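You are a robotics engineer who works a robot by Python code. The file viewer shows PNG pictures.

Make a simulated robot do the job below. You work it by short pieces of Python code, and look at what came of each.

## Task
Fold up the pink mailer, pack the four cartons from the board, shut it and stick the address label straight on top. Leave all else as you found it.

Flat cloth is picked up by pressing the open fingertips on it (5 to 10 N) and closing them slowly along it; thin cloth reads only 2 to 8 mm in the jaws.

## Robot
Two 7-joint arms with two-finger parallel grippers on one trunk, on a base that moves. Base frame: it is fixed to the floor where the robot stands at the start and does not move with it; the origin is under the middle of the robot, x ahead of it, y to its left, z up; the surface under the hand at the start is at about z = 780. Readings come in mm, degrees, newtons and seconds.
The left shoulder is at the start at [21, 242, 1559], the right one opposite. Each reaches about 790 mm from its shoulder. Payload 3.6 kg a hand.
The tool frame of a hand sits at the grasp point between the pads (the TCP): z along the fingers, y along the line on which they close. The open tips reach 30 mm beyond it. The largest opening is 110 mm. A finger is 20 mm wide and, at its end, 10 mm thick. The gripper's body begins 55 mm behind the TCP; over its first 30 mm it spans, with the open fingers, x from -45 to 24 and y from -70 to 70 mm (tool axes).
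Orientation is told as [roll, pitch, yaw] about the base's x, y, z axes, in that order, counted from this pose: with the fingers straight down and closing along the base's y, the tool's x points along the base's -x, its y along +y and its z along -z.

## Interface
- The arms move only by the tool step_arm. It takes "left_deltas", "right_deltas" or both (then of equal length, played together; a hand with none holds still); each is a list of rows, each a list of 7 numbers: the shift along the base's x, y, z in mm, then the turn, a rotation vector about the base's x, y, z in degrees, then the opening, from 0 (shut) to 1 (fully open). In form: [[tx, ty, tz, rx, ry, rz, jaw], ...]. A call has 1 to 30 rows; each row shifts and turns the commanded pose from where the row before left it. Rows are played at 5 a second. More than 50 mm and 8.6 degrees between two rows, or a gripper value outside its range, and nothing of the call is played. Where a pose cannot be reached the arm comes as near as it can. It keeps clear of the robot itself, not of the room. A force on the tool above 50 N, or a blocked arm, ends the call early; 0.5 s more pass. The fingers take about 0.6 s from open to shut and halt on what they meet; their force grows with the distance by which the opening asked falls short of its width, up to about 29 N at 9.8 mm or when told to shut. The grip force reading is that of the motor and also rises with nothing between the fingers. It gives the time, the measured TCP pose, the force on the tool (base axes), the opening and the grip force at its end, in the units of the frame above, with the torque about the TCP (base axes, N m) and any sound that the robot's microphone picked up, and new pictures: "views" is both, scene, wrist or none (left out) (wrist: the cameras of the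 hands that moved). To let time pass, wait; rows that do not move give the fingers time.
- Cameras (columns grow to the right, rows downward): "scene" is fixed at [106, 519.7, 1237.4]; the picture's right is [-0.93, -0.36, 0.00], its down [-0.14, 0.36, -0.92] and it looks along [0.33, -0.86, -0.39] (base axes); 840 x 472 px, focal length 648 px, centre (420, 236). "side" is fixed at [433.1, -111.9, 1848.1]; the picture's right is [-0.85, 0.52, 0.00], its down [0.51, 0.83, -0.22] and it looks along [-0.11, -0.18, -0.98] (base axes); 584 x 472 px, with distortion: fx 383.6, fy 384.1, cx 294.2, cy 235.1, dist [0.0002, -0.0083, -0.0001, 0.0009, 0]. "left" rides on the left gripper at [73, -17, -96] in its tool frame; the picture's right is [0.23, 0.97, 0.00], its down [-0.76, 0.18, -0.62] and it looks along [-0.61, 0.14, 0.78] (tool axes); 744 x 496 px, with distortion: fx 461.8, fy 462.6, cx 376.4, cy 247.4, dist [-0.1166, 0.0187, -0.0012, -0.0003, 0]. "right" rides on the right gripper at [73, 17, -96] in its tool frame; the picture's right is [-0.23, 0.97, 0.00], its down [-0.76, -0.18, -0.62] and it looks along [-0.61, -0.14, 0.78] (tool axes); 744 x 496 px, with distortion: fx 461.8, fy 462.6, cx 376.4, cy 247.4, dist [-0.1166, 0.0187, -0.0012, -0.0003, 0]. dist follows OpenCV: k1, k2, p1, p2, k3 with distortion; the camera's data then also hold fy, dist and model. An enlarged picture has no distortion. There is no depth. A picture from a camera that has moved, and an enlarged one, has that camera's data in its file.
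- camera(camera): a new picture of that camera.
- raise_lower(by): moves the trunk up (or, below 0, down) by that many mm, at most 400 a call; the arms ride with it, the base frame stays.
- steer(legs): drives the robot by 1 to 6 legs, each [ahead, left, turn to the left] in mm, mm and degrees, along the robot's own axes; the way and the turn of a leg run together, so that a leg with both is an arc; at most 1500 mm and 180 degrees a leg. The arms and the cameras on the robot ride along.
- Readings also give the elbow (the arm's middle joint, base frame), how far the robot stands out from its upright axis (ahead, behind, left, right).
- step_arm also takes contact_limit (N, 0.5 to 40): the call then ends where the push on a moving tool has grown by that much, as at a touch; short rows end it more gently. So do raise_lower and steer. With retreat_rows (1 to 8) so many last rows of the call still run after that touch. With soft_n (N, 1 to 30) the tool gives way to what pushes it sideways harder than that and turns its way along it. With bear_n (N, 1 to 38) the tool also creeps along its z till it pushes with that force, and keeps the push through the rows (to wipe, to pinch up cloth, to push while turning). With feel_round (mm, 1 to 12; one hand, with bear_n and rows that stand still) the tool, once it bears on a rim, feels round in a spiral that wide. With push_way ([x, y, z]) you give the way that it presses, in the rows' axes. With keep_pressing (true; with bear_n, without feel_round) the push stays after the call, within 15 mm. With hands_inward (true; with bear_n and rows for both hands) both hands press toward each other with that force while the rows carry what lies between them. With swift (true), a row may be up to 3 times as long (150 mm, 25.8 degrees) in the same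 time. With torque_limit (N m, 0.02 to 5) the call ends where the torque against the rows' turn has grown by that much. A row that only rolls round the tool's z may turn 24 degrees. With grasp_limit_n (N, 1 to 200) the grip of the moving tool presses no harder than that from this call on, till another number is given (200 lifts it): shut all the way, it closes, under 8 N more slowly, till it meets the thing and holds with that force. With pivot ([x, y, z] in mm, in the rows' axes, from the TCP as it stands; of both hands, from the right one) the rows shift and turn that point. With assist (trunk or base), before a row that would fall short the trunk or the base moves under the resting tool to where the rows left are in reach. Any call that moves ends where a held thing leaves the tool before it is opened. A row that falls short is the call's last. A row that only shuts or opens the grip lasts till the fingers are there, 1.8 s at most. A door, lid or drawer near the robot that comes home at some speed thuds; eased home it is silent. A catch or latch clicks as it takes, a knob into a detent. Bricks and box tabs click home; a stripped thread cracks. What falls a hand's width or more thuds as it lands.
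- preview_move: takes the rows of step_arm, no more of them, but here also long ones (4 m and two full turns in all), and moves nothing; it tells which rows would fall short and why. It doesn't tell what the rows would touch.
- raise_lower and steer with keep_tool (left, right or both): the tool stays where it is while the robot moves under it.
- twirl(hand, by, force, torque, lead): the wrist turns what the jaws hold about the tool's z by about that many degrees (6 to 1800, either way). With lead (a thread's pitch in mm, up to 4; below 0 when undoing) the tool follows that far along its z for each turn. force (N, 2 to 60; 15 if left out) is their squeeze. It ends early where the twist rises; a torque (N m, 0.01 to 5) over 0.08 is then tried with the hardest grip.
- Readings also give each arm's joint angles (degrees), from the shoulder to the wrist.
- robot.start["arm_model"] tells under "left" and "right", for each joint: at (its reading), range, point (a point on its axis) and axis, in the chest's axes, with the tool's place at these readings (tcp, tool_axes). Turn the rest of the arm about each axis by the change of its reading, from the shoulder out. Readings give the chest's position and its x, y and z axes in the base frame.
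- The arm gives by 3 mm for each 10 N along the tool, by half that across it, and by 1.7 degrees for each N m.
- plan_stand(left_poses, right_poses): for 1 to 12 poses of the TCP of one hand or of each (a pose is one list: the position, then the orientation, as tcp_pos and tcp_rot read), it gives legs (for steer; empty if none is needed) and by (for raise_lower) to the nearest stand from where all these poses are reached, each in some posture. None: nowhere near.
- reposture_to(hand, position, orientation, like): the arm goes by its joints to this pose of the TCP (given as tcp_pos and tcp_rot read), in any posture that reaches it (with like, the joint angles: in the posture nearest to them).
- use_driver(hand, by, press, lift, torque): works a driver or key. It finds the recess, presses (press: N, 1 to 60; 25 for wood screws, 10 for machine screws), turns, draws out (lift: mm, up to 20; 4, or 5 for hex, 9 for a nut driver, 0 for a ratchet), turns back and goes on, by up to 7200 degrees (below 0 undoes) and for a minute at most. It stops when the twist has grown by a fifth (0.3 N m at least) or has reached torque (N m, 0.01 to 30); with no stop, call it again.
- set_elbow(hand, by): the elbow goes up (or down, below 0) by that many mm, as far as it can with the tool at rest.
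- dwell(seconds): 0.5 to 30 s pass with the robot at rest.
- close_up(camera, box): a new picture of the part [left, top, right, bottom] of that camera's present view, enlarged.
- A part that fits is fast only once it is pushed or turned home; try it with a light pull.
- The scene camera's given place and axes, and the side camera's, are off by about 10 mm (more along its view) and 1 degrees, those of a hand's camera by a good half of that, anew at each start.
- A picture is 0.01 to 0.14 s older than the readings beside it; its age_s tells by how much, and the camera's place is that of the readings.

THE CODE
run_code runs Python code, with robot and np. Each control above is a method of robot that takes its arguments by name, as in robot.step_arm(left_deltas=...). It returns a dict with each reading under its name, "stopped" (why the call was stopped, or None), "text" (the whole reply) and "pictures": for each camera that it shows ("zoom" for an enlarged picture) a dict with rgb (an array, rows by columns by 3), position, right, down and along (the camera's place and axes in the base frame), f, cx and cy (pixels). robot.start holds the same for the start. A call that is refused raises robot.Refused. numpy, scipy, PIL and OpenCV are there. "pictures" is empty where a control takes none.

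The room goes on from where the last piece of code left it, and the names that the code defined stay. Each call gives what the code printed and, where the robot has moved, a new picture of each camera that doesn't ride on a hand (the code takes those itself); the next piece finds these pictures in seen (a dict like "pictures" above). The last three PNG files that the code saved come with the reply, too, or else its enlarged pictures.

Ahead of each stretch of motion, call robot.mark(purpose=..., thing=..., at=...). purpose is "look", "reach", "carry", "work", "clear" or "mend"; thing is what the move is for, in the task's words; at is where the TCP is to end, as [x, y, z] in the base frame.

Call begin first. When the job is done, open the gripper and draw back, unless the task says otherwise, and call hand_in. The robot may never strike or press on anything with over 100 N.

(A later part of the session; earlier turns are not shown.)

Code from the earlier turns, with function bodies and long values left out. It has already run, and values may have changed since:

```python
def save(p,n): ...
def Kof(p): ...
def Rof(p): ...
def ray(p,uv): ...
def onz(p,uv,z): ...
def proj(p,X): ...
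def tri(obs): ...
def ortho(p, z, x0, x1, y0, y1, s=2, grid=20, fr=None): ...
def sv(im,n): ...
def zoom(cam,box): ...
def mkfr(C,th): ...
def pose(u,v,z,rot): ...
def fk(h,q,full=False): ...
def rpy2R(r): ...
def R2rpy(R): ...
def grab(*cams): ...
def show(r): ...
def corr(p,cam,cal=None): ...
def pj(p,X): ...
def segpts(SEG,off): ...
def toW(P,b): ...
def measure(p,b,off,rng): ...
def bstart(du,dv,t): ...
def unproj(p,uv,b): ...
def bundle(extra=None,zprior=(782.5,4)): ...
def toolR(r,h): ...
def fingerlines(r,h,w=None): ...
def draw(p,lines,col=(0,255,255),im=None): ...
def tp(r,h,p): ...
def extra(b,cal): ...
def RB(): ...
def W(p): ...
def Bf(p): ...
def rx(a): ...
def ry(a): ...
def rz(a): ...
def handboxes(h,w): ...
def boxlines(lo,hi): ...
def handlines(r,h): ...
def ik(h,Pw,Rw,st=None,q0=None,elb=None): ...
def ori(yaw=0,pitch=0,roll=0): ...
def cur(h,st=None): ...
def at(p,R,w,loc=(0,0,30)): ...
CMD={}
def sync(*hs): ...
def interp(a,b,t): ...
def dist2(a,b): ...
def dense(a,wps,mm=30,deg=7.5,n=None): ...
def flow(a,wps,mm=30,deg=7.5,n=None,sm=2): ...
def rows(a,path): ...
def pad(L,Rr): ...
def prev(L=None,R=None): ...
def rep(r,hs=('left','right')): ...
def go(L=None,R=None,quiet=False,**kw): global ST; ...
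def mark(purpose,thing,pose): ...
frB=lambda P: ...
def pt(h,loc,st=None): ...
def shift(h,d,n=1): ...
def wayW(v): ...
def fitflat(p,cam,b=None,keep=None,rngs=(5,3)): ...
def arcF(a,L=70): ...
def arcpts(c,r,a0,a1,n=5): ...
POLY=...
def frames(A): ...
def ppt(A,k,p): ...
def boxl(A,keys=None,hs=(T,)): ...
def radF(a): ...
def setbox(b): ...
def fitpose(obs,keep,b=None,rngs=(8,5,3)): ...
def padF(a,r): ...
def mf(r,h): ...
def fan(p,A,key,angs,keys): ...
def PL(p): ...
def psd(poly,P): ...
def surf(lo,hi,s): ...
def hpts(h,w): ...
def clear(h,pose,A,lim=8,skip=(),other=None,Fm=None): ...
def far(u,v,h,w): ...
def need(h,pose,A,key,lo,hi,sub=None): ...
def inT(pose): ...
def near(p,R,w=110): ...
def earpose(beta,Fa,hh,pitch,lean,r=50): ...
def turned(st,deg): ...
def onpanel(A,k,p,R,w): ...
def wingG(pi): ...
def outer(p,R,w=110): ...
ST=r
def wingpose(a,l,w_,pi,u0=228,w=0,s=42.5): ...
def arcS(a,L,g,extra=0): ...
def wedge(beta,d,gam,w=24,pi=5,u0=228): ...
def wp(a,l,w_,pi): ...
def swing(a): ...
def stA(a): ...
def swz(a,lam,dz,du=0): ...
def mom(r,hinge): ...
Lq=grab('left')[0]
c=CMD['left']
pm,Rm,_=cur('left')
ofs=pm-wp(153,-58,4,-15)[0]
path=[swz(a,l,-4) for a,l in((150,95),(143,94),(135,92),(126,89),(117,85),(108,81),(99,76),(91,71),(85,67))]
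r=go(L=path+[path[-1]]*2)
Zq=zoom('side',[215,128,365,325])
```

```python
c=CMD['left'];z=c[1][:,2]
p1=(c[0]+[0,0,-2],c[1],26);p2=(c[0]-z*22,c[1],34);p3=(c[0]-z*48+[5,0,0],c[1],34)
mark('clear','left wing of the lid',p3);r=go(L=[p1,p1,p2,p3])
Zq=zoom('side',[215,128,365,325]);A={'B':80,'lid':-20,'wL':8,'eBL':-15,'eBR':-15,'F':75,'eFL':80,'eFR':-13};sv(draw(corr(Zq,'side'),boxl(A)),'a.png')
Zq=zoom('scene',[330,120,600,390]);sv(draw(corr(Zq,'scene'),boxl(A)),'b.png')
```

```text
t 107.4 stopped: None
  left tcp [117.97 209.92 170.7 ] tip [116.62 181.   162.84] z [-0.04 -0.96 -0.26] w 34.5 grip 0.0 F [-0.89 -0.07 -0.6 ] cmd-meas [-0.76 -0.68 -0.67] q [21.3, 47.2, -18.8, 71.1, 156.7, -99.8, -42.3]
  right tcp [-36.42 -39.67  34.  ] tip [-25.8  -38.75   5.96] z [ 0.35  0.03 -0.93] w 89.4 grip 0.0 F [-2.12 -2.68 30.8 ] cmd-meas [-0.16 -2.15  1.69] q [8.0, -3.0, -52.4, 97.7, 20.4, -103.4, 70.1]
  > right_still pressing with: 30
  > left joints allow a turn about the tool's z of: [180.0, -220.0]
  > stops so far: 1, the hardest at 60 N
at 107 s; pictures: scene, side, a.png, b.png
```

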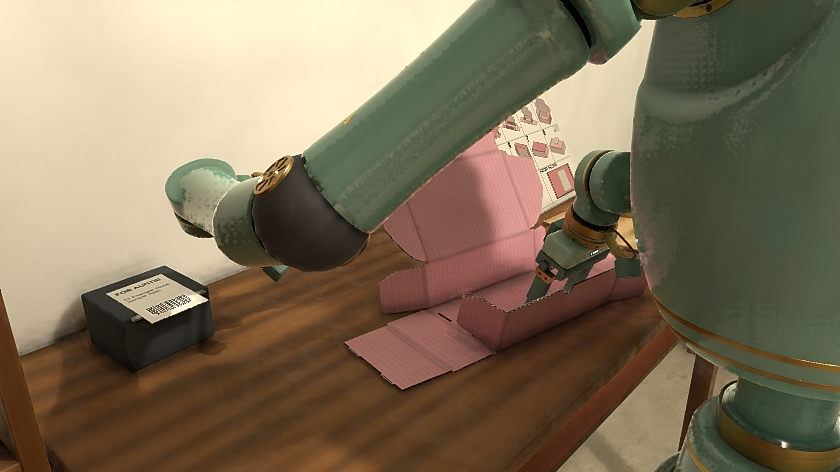

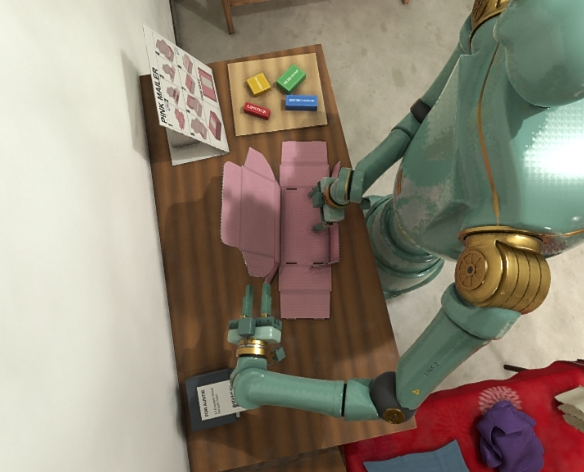

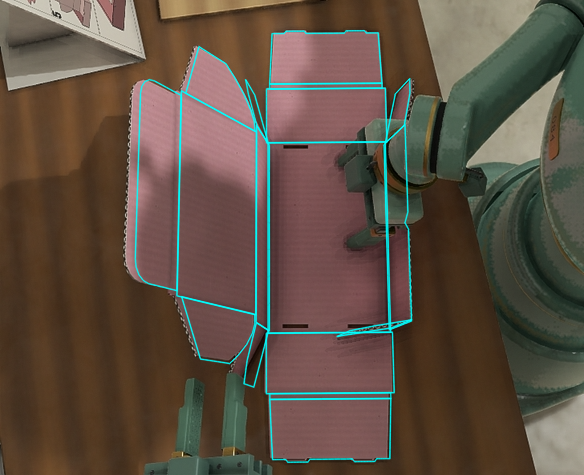

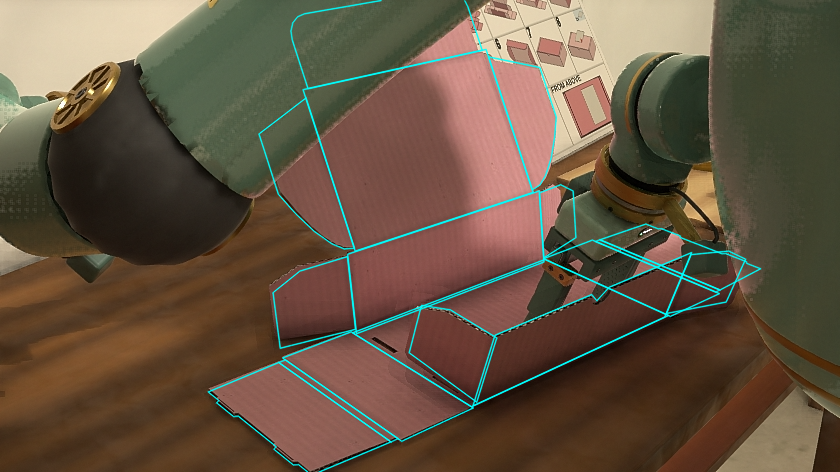

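```python
A0={'B':80,'lid':-21,'wL':8,'eBL':-23,'eBR':-23,'F':75,'eFL':80,'eFR':-13}
sv(fan(corr(zoom('scene',[360,240,480,330]),'scene'),A0,'eBL',(-20,-28),['eBL']),'a.png')
def mind(h,pose,A,key,parts=None):
    c=[q for q in clear(h,pose,A,lim=30,skip=[k for k in POLY if k!=key]) if q[2]==key]
    return c[0] if c else (30,'','')
def sweep(h,key,A,R,w,r,hh,loc,gap=0):
    "put tool point loc on the ear's outer face at radius r, height hh; then back off along the normal till nothing cuts the ear"
    g=1 if key[-1]=='L' else -1;s=1 if key[1]=='B' else -1
    ps=np.linspace(55,130,300);Q=ppt(A,key,np.c_[s*ps,np.full(300,g*(112.8+r)),np.zeros(300)]);P=Q[np.argmin(abs(Q[:,2]-hh))]
    n=-frames(A)[key][0][:,2];n=np.array([n[0],n[1],0]);n/=np.linalg.norm(n)
    p=at(P+n*14,R,w,loc)
    for _ in range(4):
        d=mind(h,p,A,key)[0];p=(p[0]-n*(d-gap),R,w)
    return p
EB=[];q=ST['left_joint angles']
for b_,Ba,hh,roll,r_ in[(-23,80,22,50,44),(-8,83,22,50,46),(8,85,22,50,48),(25,85,22,48,50),(45,84,23,45,50),(65,82,24,42,50),(85,80,25,38,50),(100,78,26,35,50),(118,76,26,32,50),(135,74,26,30,50),(148,73,26,28,50),(158,72,26,27,50)]:
    A={**A0,'B':Ba,'eBL':b_};p=sweep('left','eBL',A,ori(0,0,-roll),0,r_,hh,(10 if b_<=90 else -10,-10,30),gap=7 if b_==-23 else 0);EB.append(p)
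    q,er,pts=ik('left',W(p[0]),RB()@p[1],q0=q);print(b_,p[0]+30*p[1][:,2],q.round(),round(er,1),clear('left',p,A,other=cur('right'),lim=10))
sync('left');CMD['left']=(*CMD['left'][:2],34)
pre=flow(CMD['left'],[at([122,200,120],ori(0,0,-62),10),at([116,200,60],ori(0,0,-50),0),EB[0]],mm=25,sm=1)
for p in pre: print(p[0],clear('left',p,A0,lim=12))
print(prev(pre+EB))
```

```text
-23 [124.97 149.88  14.38] [ 28.  43. -40.  65. 128. -74.  15.] 0.0 [(6.7, 'tipp', 'table'), (7.0, 'body', 'wL'), (7.0, 'finm', 'eBL'), (9.0, 'finp', 'eBL')]
-8 [ 98.1  163.63  14.34] [ 23.  47. -39.  72. 128. -71.  14.] 0.0 [(-0.0, 'finm', 'eBL'), (1.9, 'tipm', 'eBL'), (3.1, 'tipp', 'eBL'), (5.0, 'finp', 'eBL'), (6.7, 'tipp', 'table')]
8 [ 77.97 167.03  14.34] [ 19.  50. -38.  77. 128. -68.  13.] 0.0 [(-0.0, 'finm', 'eBL'), (0.4, 'tipm', 'eBL'), (2.0, 'tipp', 'eBL'), (3.7, 'tipp', 'oL'), (6.7, 'tipp', 'table'), (7.8, 'finp', 'eBL')]
25 [ 62.95 165.44  14.59] [ 16.  52. -38.  82. 124. -65.  16.] 0.0 [(-0.0, 'tipm', 'eBL'), (3.4, 'tipp', 'eBL'), (4.2, 'finm', 'eBL'), (4.2, 'tipp', 'oL'), (7.2, 'tipp', 'table')]
45 [ 48.79 156.29  16.03] [ 15.  54. -40.  89. 118. -60.  22.] 0.0 [(-0.0, 'tipm', 'eBL'), (5.5, 'tipp', 'eBL'), (6.0, 'tipp', 'oL'), (8.2, 'finm', 'eBL'), (9.0, 'tipp', 'table')]
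65 [ 39.03 142.72  17.23] [ 16.  55. -42.  94. 110. -58.  29.] 0.0 [(-0.0, 'tipm', 'eBL'), (7.1, 'tipp', 'eBL'), (7.5, 'tipp', 'oL')]
85 [ 34.7  126.53  18.84] [ 18.  54. -45.  98. 100. -58.  40.] 0.0 [(-0.0, 'tipm', 'eBL'), (7.9, 'tipp', 'eBL'), (9.7, 'tipp', 'oL')]
100 [ 15.62 113.79  20.34] [ 17.  54. -47. 104.  92. -59.  50.] 0.0 [(-0.0, 'tipm', 'eBL'), (7.9, 'tipp', 'eBL')]
118 [20.89 99.13 20.73] [ 20.  52. -49. 105.  87. -63.  58.] 0.0 [(-0.0, 'tipm', 'eBL'), (6.9, 'tipp', 'eBL')]
135 [30.16 87.17 21.06] [ 23.  49. -50. 104.  85. -67.  62.] 0.0 [(-0.0, 'tipm', 'eBL'), (5.1, 'tipp', 'eBL')]
148 [39.45 80.02 21.29] [ 25.  47. -51. 103.  84. -70.  65.] 0.0 [(0.0, 'tipm', 'eBL'), (3.5, 'tipp', 'eBL'), (9.6, 'finm', 'eBL')]
158 [47.77 75.91 21.36] [ 27.  45. -52. 101.  84. -72.  66.] 0.0 [(0.0, 'tipm', 'eBL'), (2.0, 'tipp', 'eBL'), (7.4, 'box', 'wL'), (9.2, 'finm', 'eBL')]
[118.41 211.76 166.63] []
[118.86 213.6  162.57] []
[119.31 215.44 158.5 ] []
[119.76 217.28 154.44] []
[120.21 219.12 150.37] []
[120.65 220.96 146.31] []
[121.1  222.8  142.24] []
[121.55 224.64 138.18] []
[121.22 225.63 129.03] []
[119.32 224.92 109.66] []
[117.77 220.2   86.67] []
[118.83 208.17  67.18] [(8.9, 'tipm', 'eBL'), (11.1, 'tipp', 'eBL')]
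[121.72 191.01  50.18] [(4.8, 'tipm', 'eBL'), (6.6, 'tipp', 'eBL'), (11.3, 'finm', 'eBL')]
[124.97 172.86  33.67] [(6.7, 'tipp', 'table'), (7.0, 'body', 'wL'), (7.0, 'finm', 'eBL'), (9.0, 'finp', 'eBL'), (11.2, 'tipp', 'eBL'), (11.4, 'tipm', 'eBL')]
every row is in reach
at 107 s; pictures: scene, side, a.png
```

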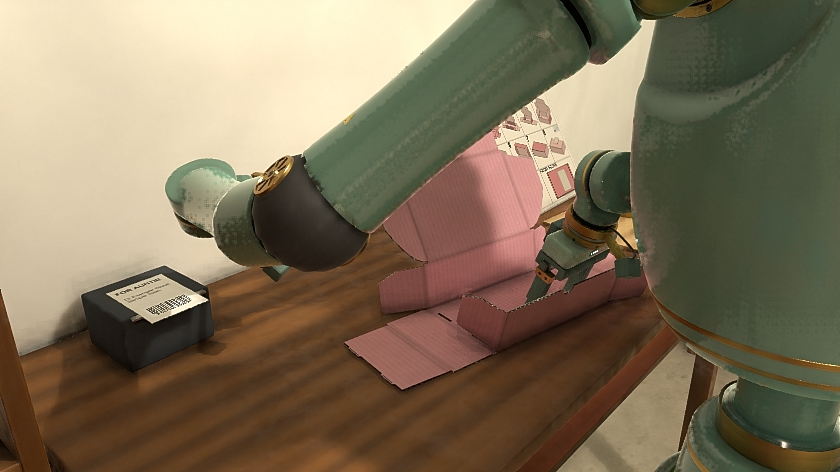

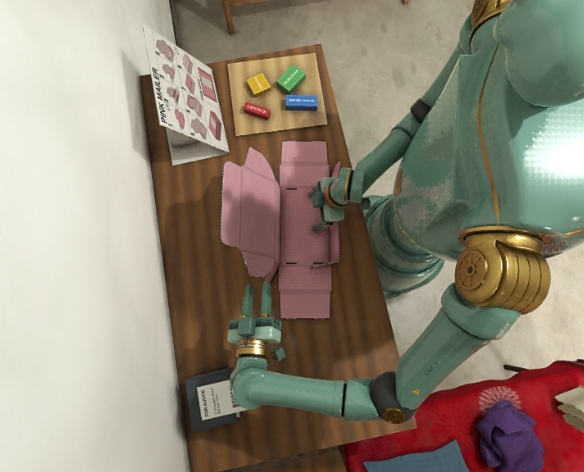

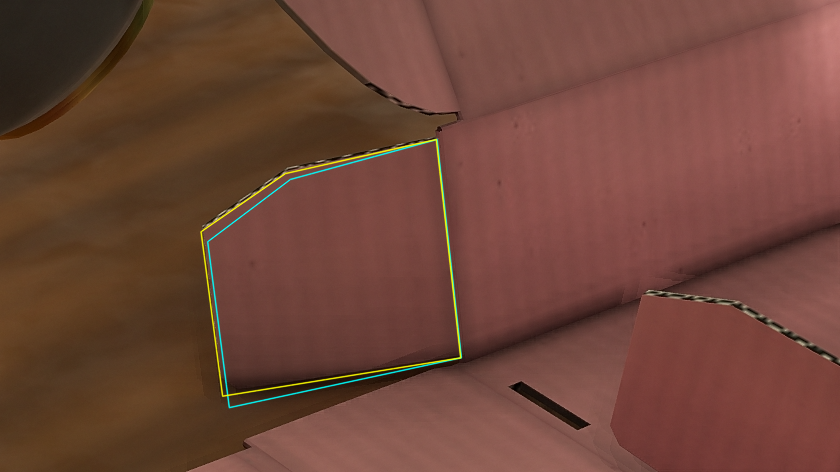

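```python
A0.update(eBL=-29,eBR=-29)
EB[0]=sweep('left','eBL',A0,ori(0,0,-52),0,46,22,(10,-10,30),gap=6)
pre=flow(CMD['left'],[at([130,200,120],ori(0,0,-62),10),at([131,198,58],ori(0,0,-52),0),EB[0]],mm=25,sm=1)
print([clear('left',p,A0,lim=8) for p in pre[-4:]])
mark('reach','left back ear',EB[0]);go(L=pre)
if not ST['stopped']:
    mark('work','left back ear',EB[6]);r=go(L=EB[1:7],contact_limit=5)
    A={**A0,'B':78,'eBL':85}
    Zq=zoom('side',[215,128,365,325]);sv(draw(corr(Zq,'side'),boxl(A)),'a.png')
    Lq=grab('left')[0];sv(draw(corr(Lq,'left'),boxl(A,['B','eBL','eFL'])),'b.png')
```

```text
[[], [], [(7.2, 'tipm', 'eBL')], [(6.0, 'finm', 'eBL'), (6.1, 'tipp', 'table'), (7.9, 'body', 'wL')]]
t 110.7 stopped: None
  left tcp [131.54 170.7   31.8 ] tip [131.59 147.1   13.29] z [ 0.   -0.79 -0.62] w 0.0 grip 20.4 F [-0.72  0.03 -0.2 ] cmd-meas [-1.44 -0.72  0.7 ] q [29.1, 40.6, -38.8, 61.5, 129.3, -76.2, 12.6]
  right tcp [-36.33 -39.62  34.  ] tip [-25.71 -38.72   5.96] z [ 0.35  0.03 -0.93] w 89.4 grip 0.2 F [-2.21 -3.31 31.4 ] cmd-meas [-0.24 -2.21  1.69] q [8.0, -2.9, -52.4, 97.5, 20.3, -103.2, 70.1]
  > right_still pressing with: 30
  > left joints allow a turn about the tool's z of: [190.0, -180.0]
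  > stops so far: 1, the hardest at 60 N
t 116.2 stopped: None
  left tcp [ 34.99 146.31  41.8 ] tip [ 34.96 127.96  18.06] z [-0.   -0.61 -0.79] w 0.0 grip 20.9 F [ 0.19  1.05 -0.9 ] cmd-meas [-0.29 -1.3   0.68] q [19.1, 54.7, -47.2, 98.2, 100.8, -57.1, 40.1]
  right tcp [-36.33 -39.62  34.  ] tip [-25.71 -38.72   5.96] z [ 0.35  0.03 -0.93] w 89.4 grip 0.1 F [-3.34 -4.34 31.7 ] cmd-meas [-0.24 -2.21  1.69] q [8.0, -2.9, -52.4, 97.5, 20.3, -103.3, 70.1]
  > right_still pressing with: 30
  > left joints allow a turn about the tool's z of: [210.0, -130.0]
  > stops so far: 1, the hardest at 60 N
at 116 s; pictures: scene, side, a.png, b.png
```

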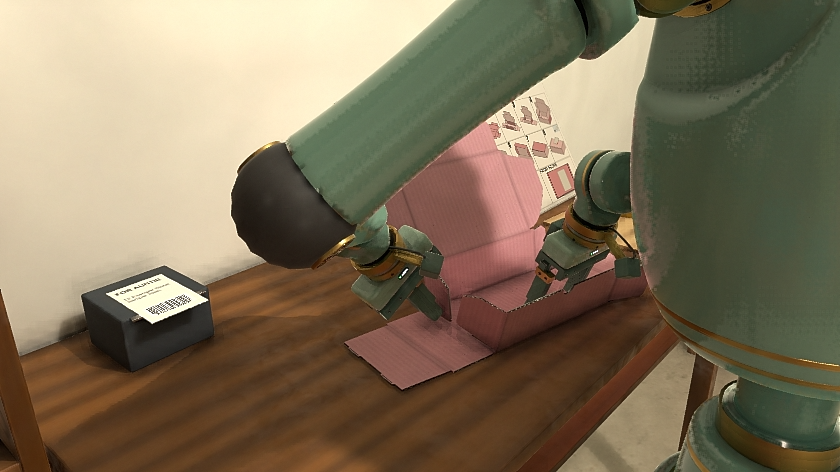

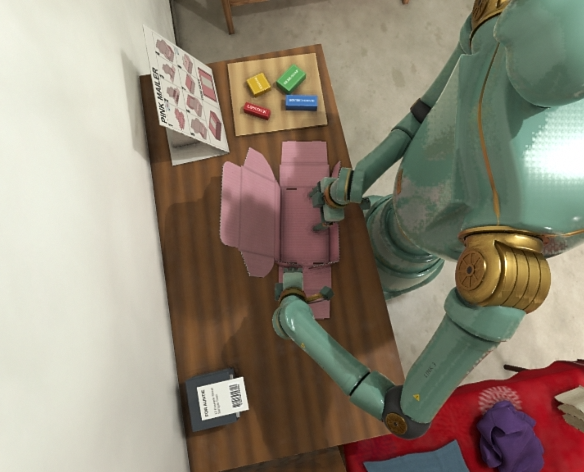

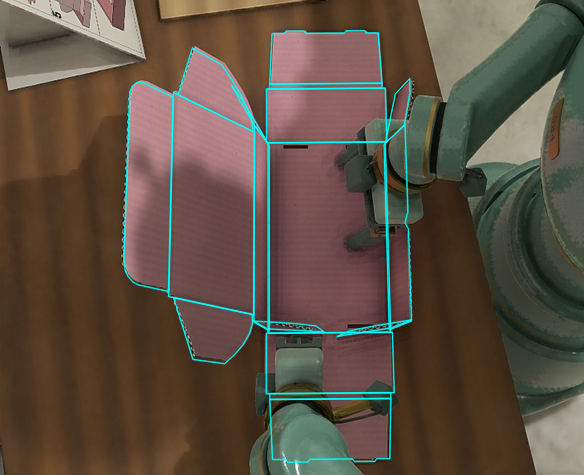

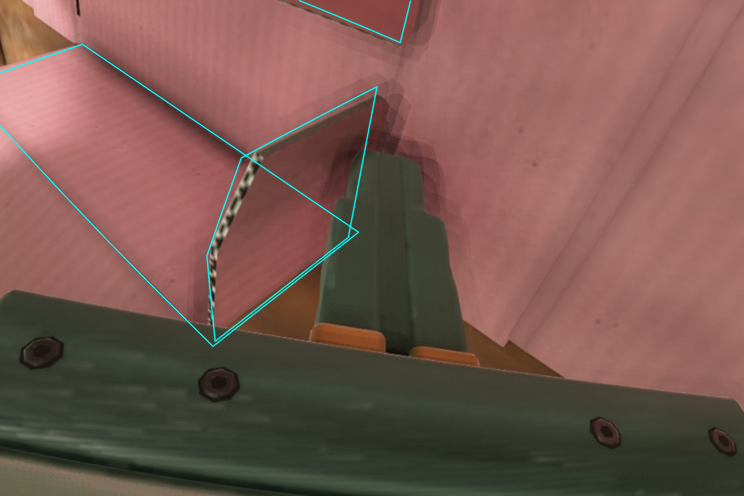

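```python
EB2=[sweep('left','eBL',{**A0,'B':Ba,'eBL':b_},ori(0,0,-roll),0,50,hh,(-10,-10,30)) for b_,Ba,hh,roll in[(100,78,26,35),(118,77,26,32),(135,76,26,30),(148,76,26,28),(160,75,26,27)]]
mark('work','left back ear',EB2[-1]);r=go(L=EB2+[EB2[-1]]*3,contact_limit=5)
A={**A0,'B':75,'eBL':160}
Zq=zoom('side',[215,128,365,325]);sv(draw(corr(Zq,'side'),boxl(A)),'a.png')
Lq=grab('left')[0];sv(draw(corr(Lq,'left'),boxl(A,['B','eBL','eFL'])),'b.png')
```

```text
t 120.2 stopped: None
  left tcp [48.3  88.72 47.8 ] tip [48.43 75.19 21.02] z [ 0.   -0.45 -0.89] w 0.0 grip 21.5 F [-0.14  0.03 -0.6 ] cmd-meas [0.09 0.14 0.36] q [28.9, 46.1, -54.3, 101.6, 83.3, -70.0, 67.3]
  right tcp [-36.33 -39.62  34.  ] tip [-25.71 -38.72   5.96] z [ 0.35  0.03 -0.93] w 89.4 grip 0.1 F [-1.44 -2.85 31.  ] cmd-meas [-0.24 -2.21  1.69] q [8.0, -3.0, -52.4, 97.5, 20.3, -103.3, 70.2]
  > left_mean force: [0.08, 0.98, -0.55]
  > right_mean force: [-3.14, -0.97, 31.65]
  > right_still pressing with: 30
  > left joints allow a turn about the tool's z of: [240.0, -100.0]
  > stops so far: 1, the hardest at 60 N
at 120 s; pictures: scene, side, a.png, b.png
```

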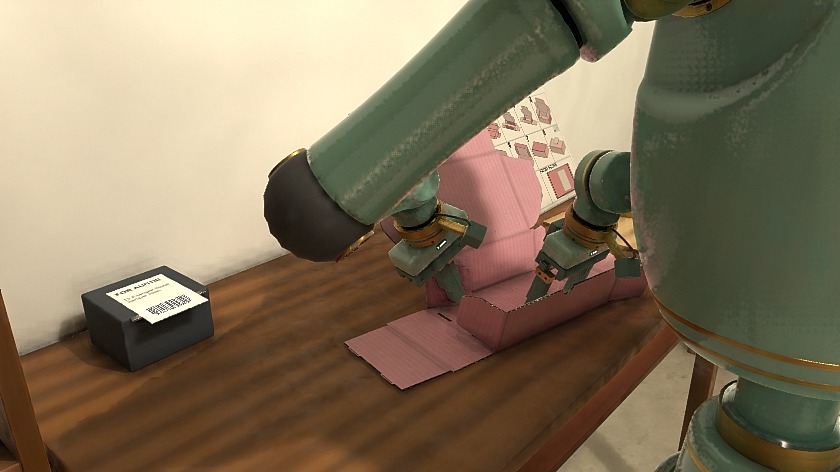

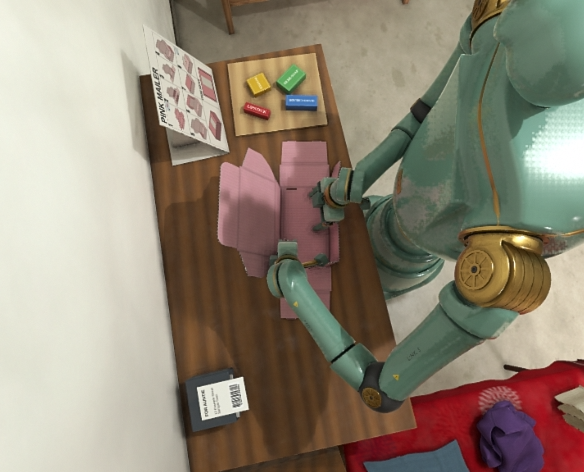

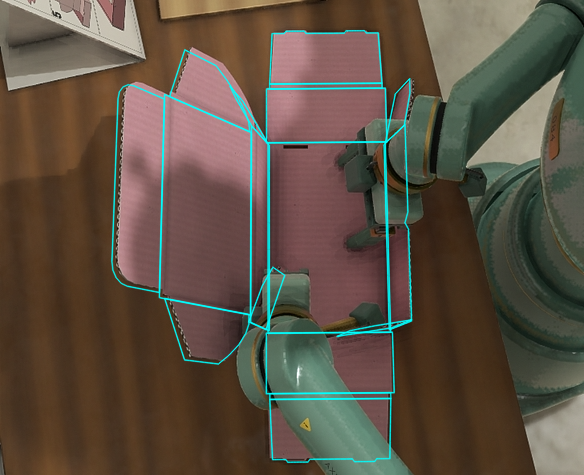

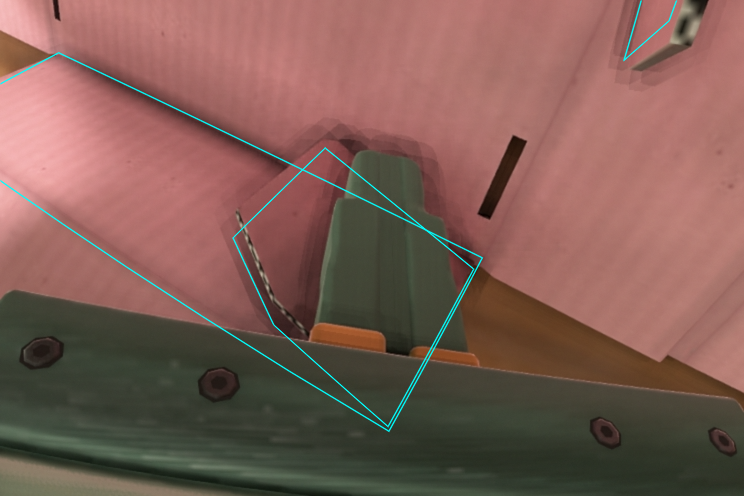

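```python
sync('left');CMD['left']=(*CMD['left'][:2],0)
RS=ori(0,0,-2.6);s0_=outer([0,263.5,2.2],RS)
path=flow(CMD['left'],[at([24,73,42],ori(0,0,-22),0),at([14,88,100],ori(0,0,-14),0),at([5,170,105],ori(0,0,-6),50),outer([0,266,75],RS),outer([0,265,14],RS),s0_],mm=24,sm=1)
A0.update(eBL=88,B=78)
for p in path: print(p[0],p[2],clear('left',p,A0,lim=8,other=cur('right')))
t=prev(path);print(t)
if t.startswith('every'):
    mark('reach','left side wall',s0_);go(L=path);print(pt('left',(0,55,30)))
    b=fitpose([('side',zoom('side',[215,128,365,325]))],lambda p,i:i in(4,5,6));
    Zq=zoom('side',[215,128,365,325]);sv(draw(corr(Zq,'side'),boxl(A0)),'a.png')
    Zq=zoom('scene',[330,230,600,400]);sv(draw(corr(Zq,'scene'),boxl(A0,['F','B','eFL','eBL','oL','iL'])),'b.png')
```

```text
[33.43 86.62 63.76] 0.0 [(5.2, 'finp', 'eBL')]
[23.51 87.25 82.37] 0.0 []
[ 18.32  90.5  103.49] 0.0 []
[ 14.85  98.38 121.2 ] 2.989881100240729 []
[ 11.89 114.66 129.63] 12.564432920633077 []
[  9.26 136.28 132.13] 26.338682880606477 []
[  6.69 158.33 132.49] 41.94049453796137 []
[  4.21 179.04 127.94] 62.21418918668165 []
[  1.95 197.06 116.88] 86.5787482801841 []
[  0.45 208.69 100.49] 104.54092257124968 []
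[  0.   211.96  79.78] 110.0 []
[  0.   211.27  57.2 ] 110.0 []
[  0.   209.92  34.66] 110.0 [(1.7, 'tipp', 'table'), (4.2, 'tipm', 'oL'), (4.5, 'tipp', 'iL'), (7.2, 'tipm', 'table')]
every row is in reach
t 123.3 stopped: None
  left tcp [  1.5  210.07  34.4 ] tip [  1.29 208.66   4.43] z [-0.01 -0.05 -1.  ] w 109.9 grip 0.0 F [-0.31 -0.07  0.4 ] cmd-meas [-1.5  -0.15  0.26] q [28.5, 59.2, -62.3, 111.5, 75.1, -83.5, 83.2]
  right tcp [-36.3  -39.48  34.  ] tip [-25.68 -38.58   5.96] z [ 0.35  0.03 -0.93] w 89.4 grip 0.1 F [-1.63 -2.73 30.1 ] cmd-meas [-0.28 -2.34  1.69] q [8.0, -3.0, -52.4, 97.5, 20.3, -103.3, 70.2]
  > right_still pressing with: 30
  > left joints allow a turn about the tool's z of: [260.0, -90.0]
  > stops so far: 1, the hardest at 60 N
[  1.23 263.6    1.84]
fit [ 276.69 -323.9   -31.59  782.2 ] [49] 0.11
at 123 s; pictures: scene, side, a.png, b.png
```

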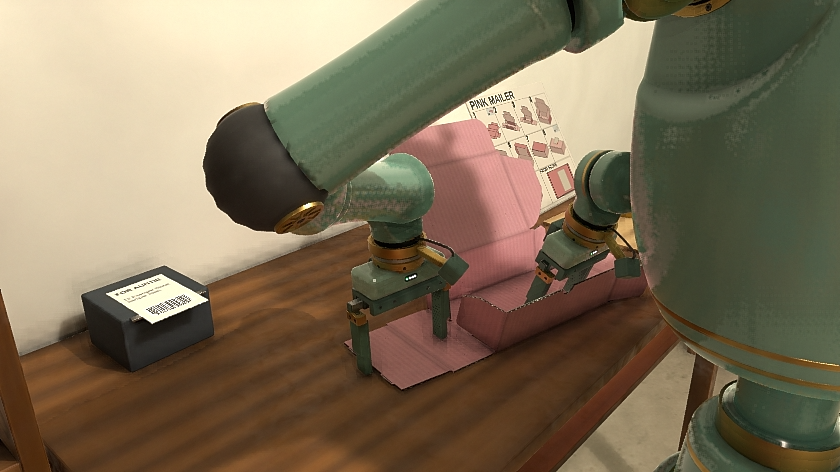

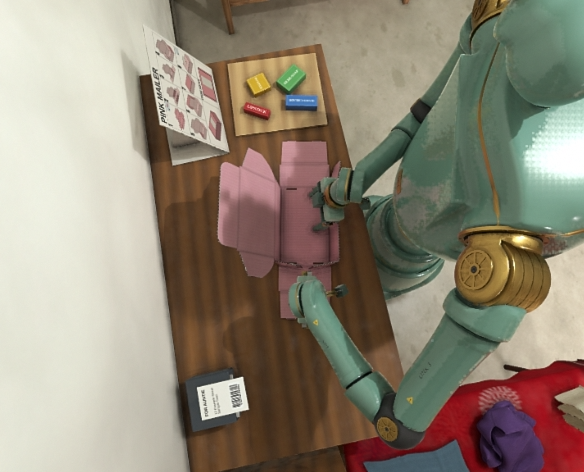

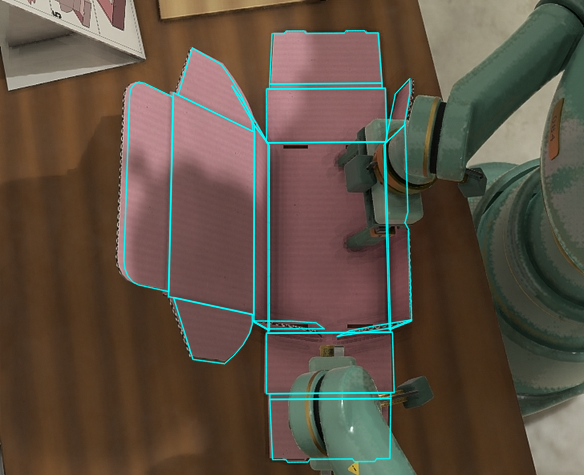

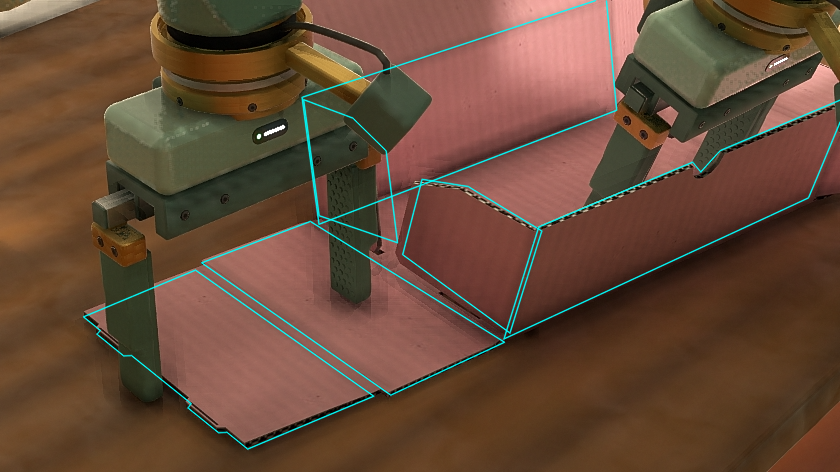

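```python
setbox(b)
r=go(L=[CMD['left']]*3,bear_n=2.5,push_way=[0,0,-1],quiet=True);print(pt('left',(0,55,30)),RB().T@r['left_ft_force'])
mark('work','left side wall',CMD['left'])
r=go(L=[CMD['left']]*9,bear_n=8,push_way=wayW([0,-1,0]));print(pt('left',(0,55,30)))
F=RB().T@np.array(r['left_ft_force'])
if F[1]>5.5:
    CMD['left']=(cur('left')[0]+[0,-1,-.5],CMD['left'][1],110);c0=CMD['left']
    path=[(c0[0]+arcS(a,70,1,.5+a/25),c0[1],110) for a in(2,5,9,14,19,25,31,37,43)]
    mark('work','left side wall',path[-1]);r=go(L=path);print(pt('left',(0,55,30)))
Zq=zoom('scene',[310,260,520,400]);sv(draw(corr(Zq,'scene'),boxl({**A0,'sL':22,'iL':22},['oL','iL'])),'b.png')
save(zoom('left',[440,130,690,297]),'a.png')
```

```text
[ -0.77 264.55   0.92] [ 0.66 -0.3   3.3 ]
t 126.1 stopped: None
  left tcp [ -2.26 203.58  31.7 ] tip [ -2.36 202.59   1.72] z [-0.   -0.03 -1.  ] w 109.9 grip 0.2 F [-1.52  6.11  3.2 ] cmd-meas [-0.46  6.93  2.96] q [28.9, 57.6, -62.8, 111.2, 74.5, -85.4, 85.2]
  right tcp [-36.68 -39.22  34.  ] tip [-26.11 -38.3    5.94] z [ 0.35  0.03 -0.94] w 89.4 grip 0.2 F [-2.67 -3.29 31.3 ] cmd-meas [-0.25 -2.35  1.69] q [8.0, -2.9, -52.4, 97.5, 20.3, -103.2, 70.2]
  > left_mean force: [1.24, 3.03, 2.14]
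  > right_mean force: [-3.36, -1.32, 31.11]
  > right_still pressing with: 30
  > left joints allow a turn about the tool's z of: [260.0, -90.0]
  > stops so far: 1, the hardest at 60 N
[ -3.12 257.55  -0.11]
t 128.2 stopped: None
  left tcp [ -0.42 184.17  80.1 ] tip [ -0.57 183.59  50.11] z [-0.01 -0.02 -1.  ] w 109.9 grip 0.0 F [-1.25  9.68  6.  ] cmd-meas [-1.84 -2.02 -2.67] q [33.9, 58.2, -62.8, 118.6, 81.2, -95.5, 94.1]
  right tcp [-36.62 -39.31  34.  ] tip [-26.01 -38.38   5.96] z [ 0.35  0.03 -0.93] w 89.4 grip 0.1 F [-1.44 -4.53 30.2 ] cmd-meas [-0.31 -2.26  1.69] q [8.0, -2.9, -52.4, 97.5, 20.3, -103.2, 70.2]
  > right_still pressing with: 30
  > left joints allow a turn about the tool's z of: [260.0, -80.0]
  > stops so far: 1, the hardest at 60 N
[ -1.24 238.58  49.05]
at 128 s; pictures: scene, side, b.png, a.png
```

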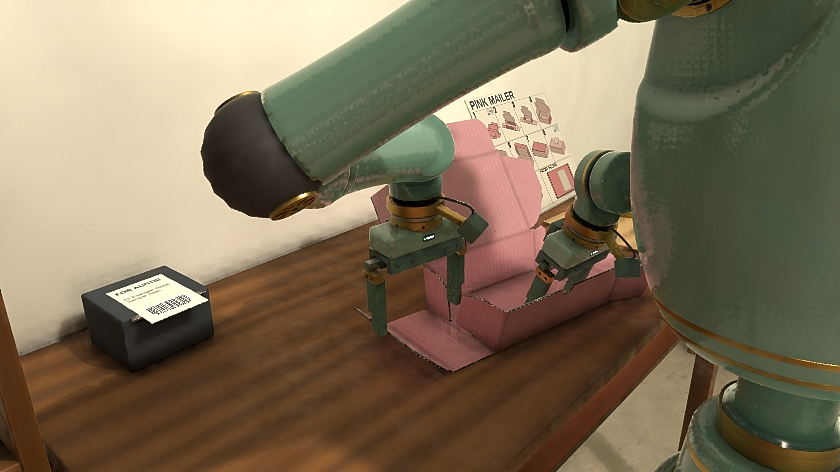

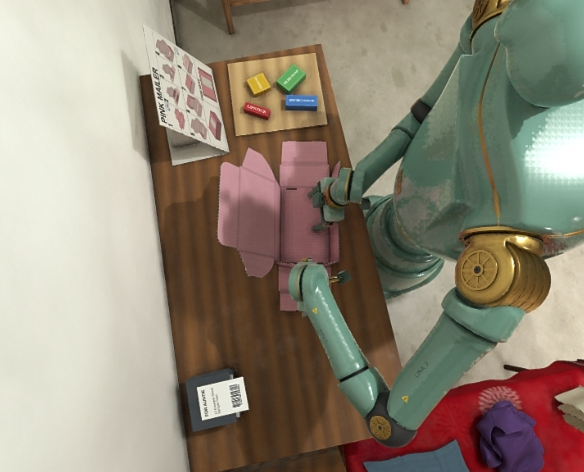

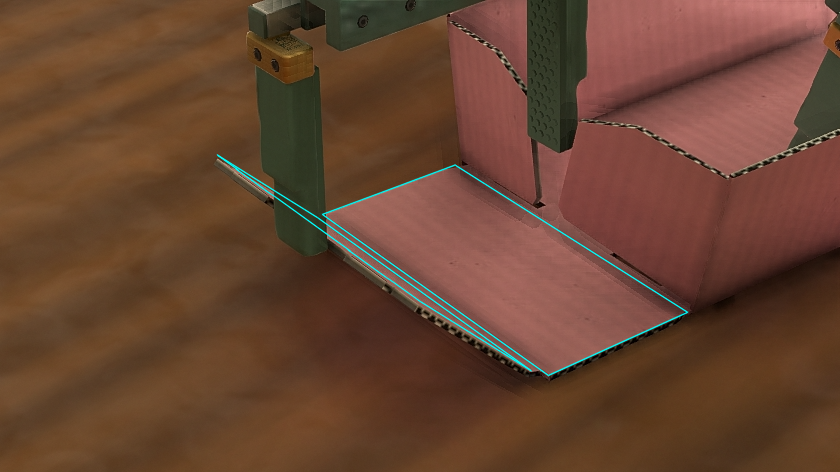

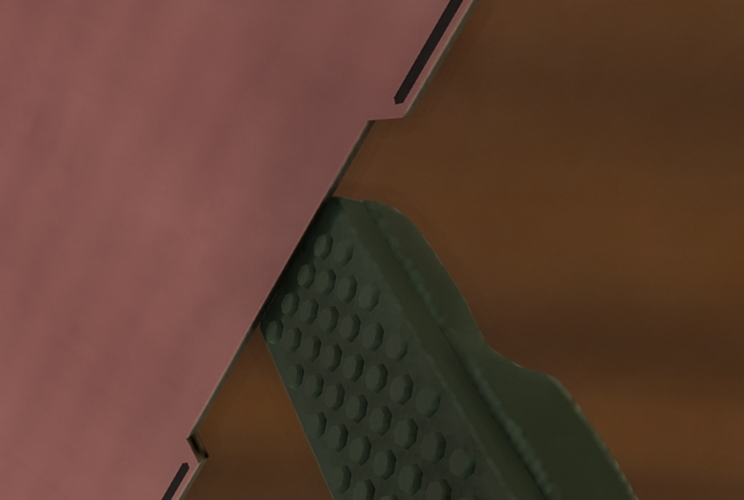

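```python
CMD['left']=(cur('left')[0]+[0,-2,-2],CMD['left'][1],110)
RV=ori(0,0,0)
def backL(v,h,w=55,u=0): return at([u,v,h],RV,w,(0,-(w/2+10),30))
c=CMD['left']
path=flow(c,[(c[0]+[0,16,-10],c[1],110),backL(215,42,70),backL(264,36),backL(266,14),backL(263,3.5)],mm=24,sm=1)
for p in path: print(p[0],p[2],clear('left',p,{**A0,'sL':8,'iL':8},lim=6))
mark('reach','left side wall',path[-1]);r=go(L=path);print(pt('left',(0,-37.5,30)))
Zq=zoom('scene',[310,260,520,400]);im=None
for k,col in zip((5,10,15),[(0,255,255),(255,255,0),(0,255,0)]): im=draw(corr(Zq,'scene'),boxl({**A0,'sL':k,'iL':k},['oL','iL']),col,im)
sv(im,'b.png');Lq=grab('left')[0];sv(draw(corr(Lq,'left'),boxl({**A0,'sL':7,'iL':7},['oL','iL'])),'a.png')
```

```text
[ -0.37 202.25  71.11] 104.76961592080357 []
[ -0.25 223.75  69.71] 93.44830079050274 []
[ -0.11 245.95  70.69] 79.67073818590913 []
[ -0.02 268.07  70.1 ] 68.08404911709715 []
[  0.   287.71  65.35] 60.07362940399362 []
[  0.   298.89  52.93] 56.0278632415175 [(4.9, 'tipm', 'iL')]
[  0.  300.5  33.5] 55.0 [(3.5, 'tipm', 'table'), (3.5, 'tipp', 'table')]
t 130.0 stopped: None
  left tcp [ -0.66 298.72  32.9 ] tip [ -0.61 298.67   2.9 ] z [ 0. -0. -1.] w 55.5 grip 0.0 F [-0.09 -0.05  0.2 ] cmd-meas [0.66 1.78 0.6 ] q [24.7, 69.7, -60.4, 108.3, 76.3, -73.4, 70.1]
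  right tcp [-36.62 -39.31  34.  ] tip [-26.06 -38.38   5.94] z [ 0.35  0.03 -0.94] w 89.4 grip 0.0 F [-2.44 -2.32 32.  ] cmd-meas [-0.31 -2.26  1.69] q [8.0, -3.0, -52.4, 97.5, 20.3, -103.3, 70.2]
  > right_still pressing with: 30
  > left joints allow a turn about the tool's z of: [240.0, -100.0]
  > stops so far: 1, the hardest at 60 N
[ -0.42 261.17   2.97]
at 130 s; pictures: scene, side, b.png, a.png
```

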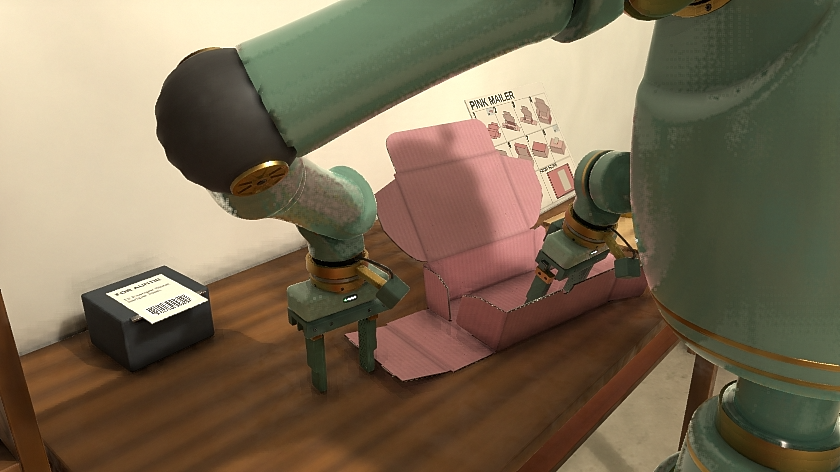

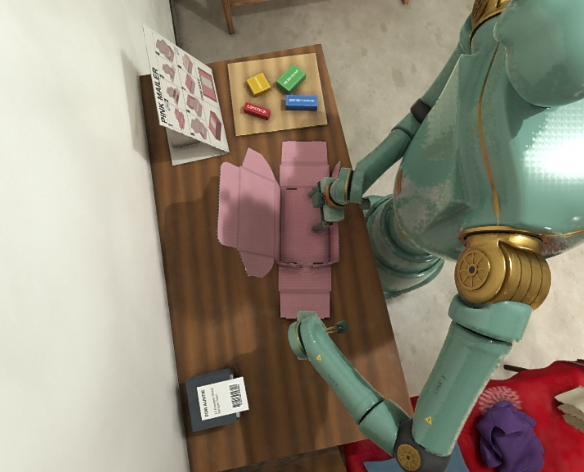

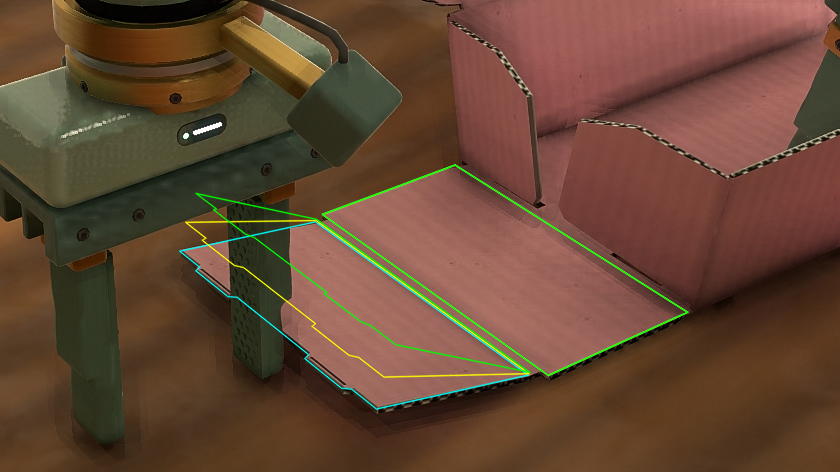

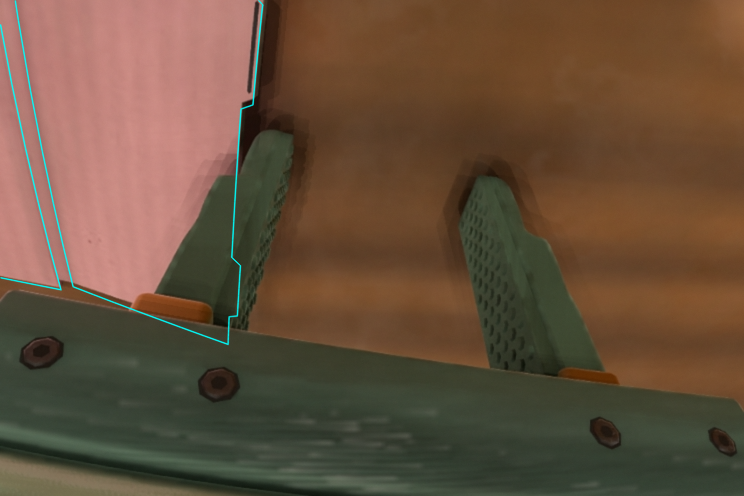

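```python
CMD['left']=(CMD['left'][0]+[-.5,-1,-.5],CMD['left'][1],55)
def SA(a,b_,S='L'): return {'o'+S:a,'s'+S:b_/2,'i'+S:b_/2}
def edgeL(a,b_,ov,itf=0):
    e=ppt(SA(a,b_),'iL',[0,259,0]);return backL(e[1]-itf,e[2]-ov)
def faceL(a,b_,r,w=55):
    e=ppt(SA(a,b_),'iL',[0,192+r,0]);return backL(e[1],e[2],w)
P2=[edgeL(*t) for t in[(0,10,9,2),(0,16,9,2.5),(1,23,10,2.5),(3,30,11,2),(7,36,12,1),(13,40,13,0),(20,42,14,0),(28,43,14,0),(37,43,14,0),(47,43,14,0)]]
P3=[faceL(*t) for t in[(57,40,52),(67,36,52),(77,33,52),(86,32,52),(90,38,52)]]
for p in P2+P3: print(p[0]+[0,-37.5,-30],clear('left',p,A0,lim=6,other=cur('right'),skip=['oL','sL','iL']))
mark('work','left side wall',P2[-1]);r=go(L=P2,contact_limit=15)
Zq=zoom('scene',[310,200,560,400]);sv(draw(corr(Zq,'scene'),boxl({**A0,**SA(47,43)},['oL','iL','sL'])),'b.png')
Lq=grab('left')[0];sv(draw(corr(Lq,'left'),boxl({**A0,**SA(47,43)},['oL','iL','sL'])),'a.png')
```

```text
[  0.   256.22   3.22] [(3.2, 'tipm', 'table'), (3.2, 'tipp', 'table')]
[  0.   254.25  10.43] []
[  0.   251.15  20.  ] []
[  0.   246.59  31.38] []
[  0.   239.9   45.31] []
[  0.   230.69  60.28] []
[  0.   218.99  73.99] []
[  0.   204.82  87.93] []
[  0.   188.01 100.59] []
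[  0.   167.28 111.38] []
[  0.   150.47 117.92] []
[  0.   133.49 122.96] []
[  0.   114.86 125.08] []
[  0.    96.41 123.81] []
[  0.    83.05 119.05] []
t 136.5 stopped: None
  left tcp [ -0.57 204.27 141.9 ] tip [ -0.68 204.22 111.9 ] z [-0. -0. -1.] w 55.1 grip 0.0 F [0.79 1.78 1.5 ] cmd-meas [ 0.57  0.51 -0.52] q [39.2, 65.0, -60.1, 126.7, 92.3, -102.7, 97.5]
  right tcp [-36.38 -39.51  34.  ] tip [-25.82 -38.58   5.94] z [ 0.35  0.03 -0.94] w 89.4 grip 0.0 F [-2.91 -2.14 30.7 ] cmd-meas [-0.55 -2.06  1.69] q [8.0, -3.0, -52.4, 97.5, 20.2, -103.3, 70.3]
  > right_still pressing with: 30
  > left joints allow a turn about the tool's z of: [270.0, -70.0]
  > stops so far: 1, the hardest at 60 N
at 137 s; pictures: scene, side, b.png, a.png
```

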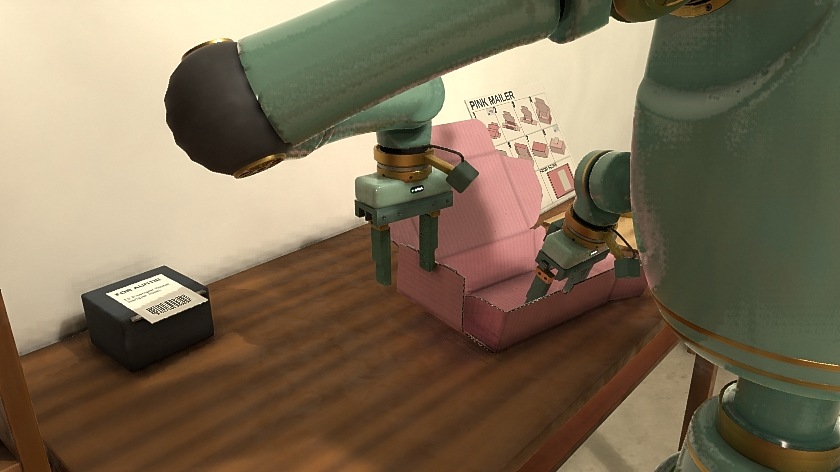

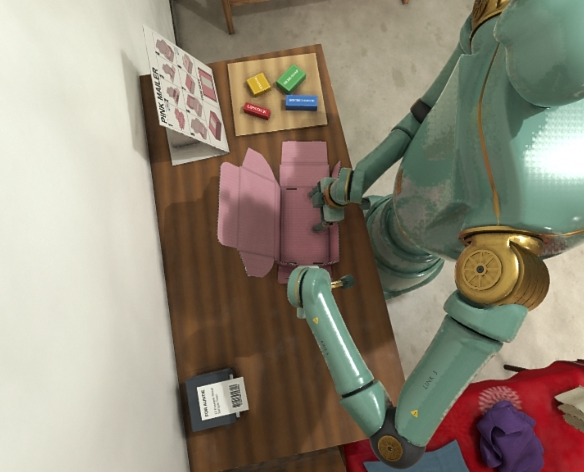

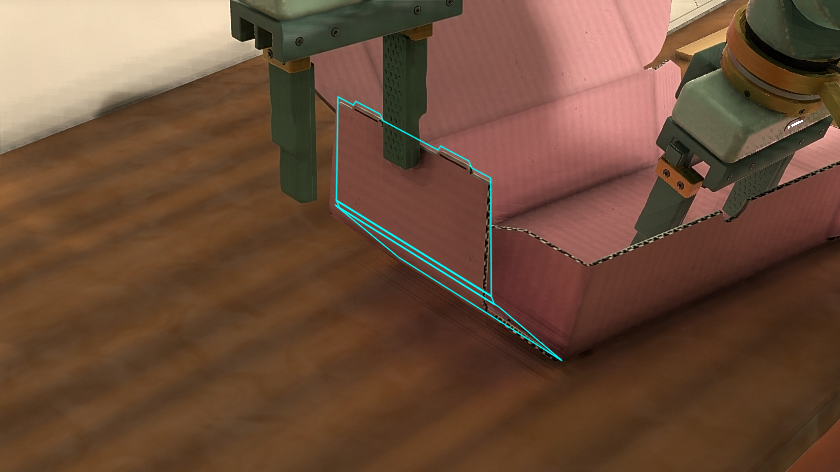

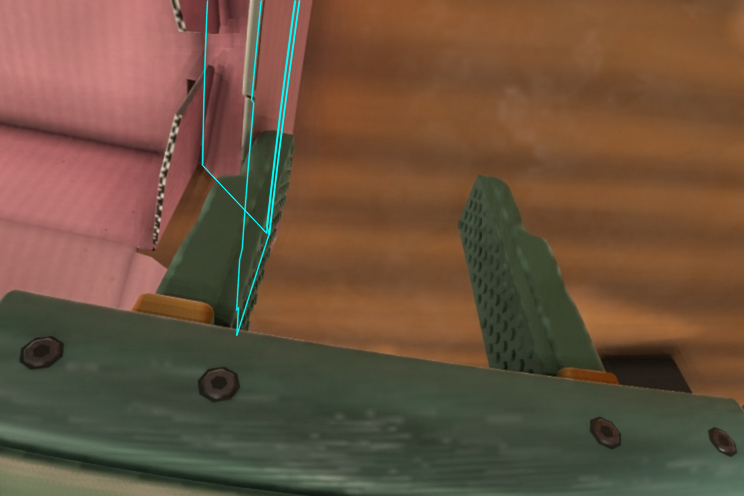

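```python
P3=[faceL(*t) for t in[(52,48,52),(62,47,50),(72,46,49),(82,46,48),(90,50,48),(90,62,48),(90,74,48)]]
for p in P3: print(p[0]+[0,-37.5,-30],clear('left',p,A0,lim=6,other=cur('right'),skip=['oL','sL','iL']))
print(prev(P3))
mark('work','left side wall',P3[-1]);r=go(L=P3,contact_limit=8)
A={**A0,**SA(90,74),'eFL':92,'eBL':92}
Zq=zoom('scene',[380,200,600,380]);sv(draw(corr(Zq,'scene'),boxl(A,['oL','iL','sL','F','B'])),'b.png')
Lq=grab('left')[0];sv(draw(corr(Lq,'left'),boxl(A,['oL','iL','sL'])),'a.png')
```

```text
[  0.   152.81 114.04] []
[  0.   134.28 117.11] []
[  0.   115.23 118.04] []
[  0.    95.62 115.35] []
[  0.    77.45 108.89] []
[  0.    70.97 100.43] []
[ 0.   66.36 90.86] []
every row is in reach
t 141.7 stopped: None
  left tcp [ -1.52 103.67 122.9 ] tip [ -1.57 103.56  92.9 ] z [-0. -0. -1.] w 55.6 grip 0.1 F [1.83 0.07 1.6 ] cmd-meas [ 1.52  0.19 -2.04] q [44.7, 46.1, -68.1, 121.5, 90.6, -112.9, 113.5]
  right tcp [-36.38 -39.51  34.  ] tip [-25.82 -38.6    5.94] z [ 0.35  0.03 -0.94] w 89.4 grip 0.1 F [-2.06 -1.62 30.2 ] cmd-meas [-0.55 -2.06  1.69] q [8.0, -3.0, -52.4, 97.5, 20.2, -103.3, 70.3]
  > right_still pressing with: 30
  > left joints allow a turn about the tool's z of: [280.0, -50.0]
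  > stops so far: 1, the hardest at 60 N
at 142 s; pictures: scene, side, b.png, a.png
```

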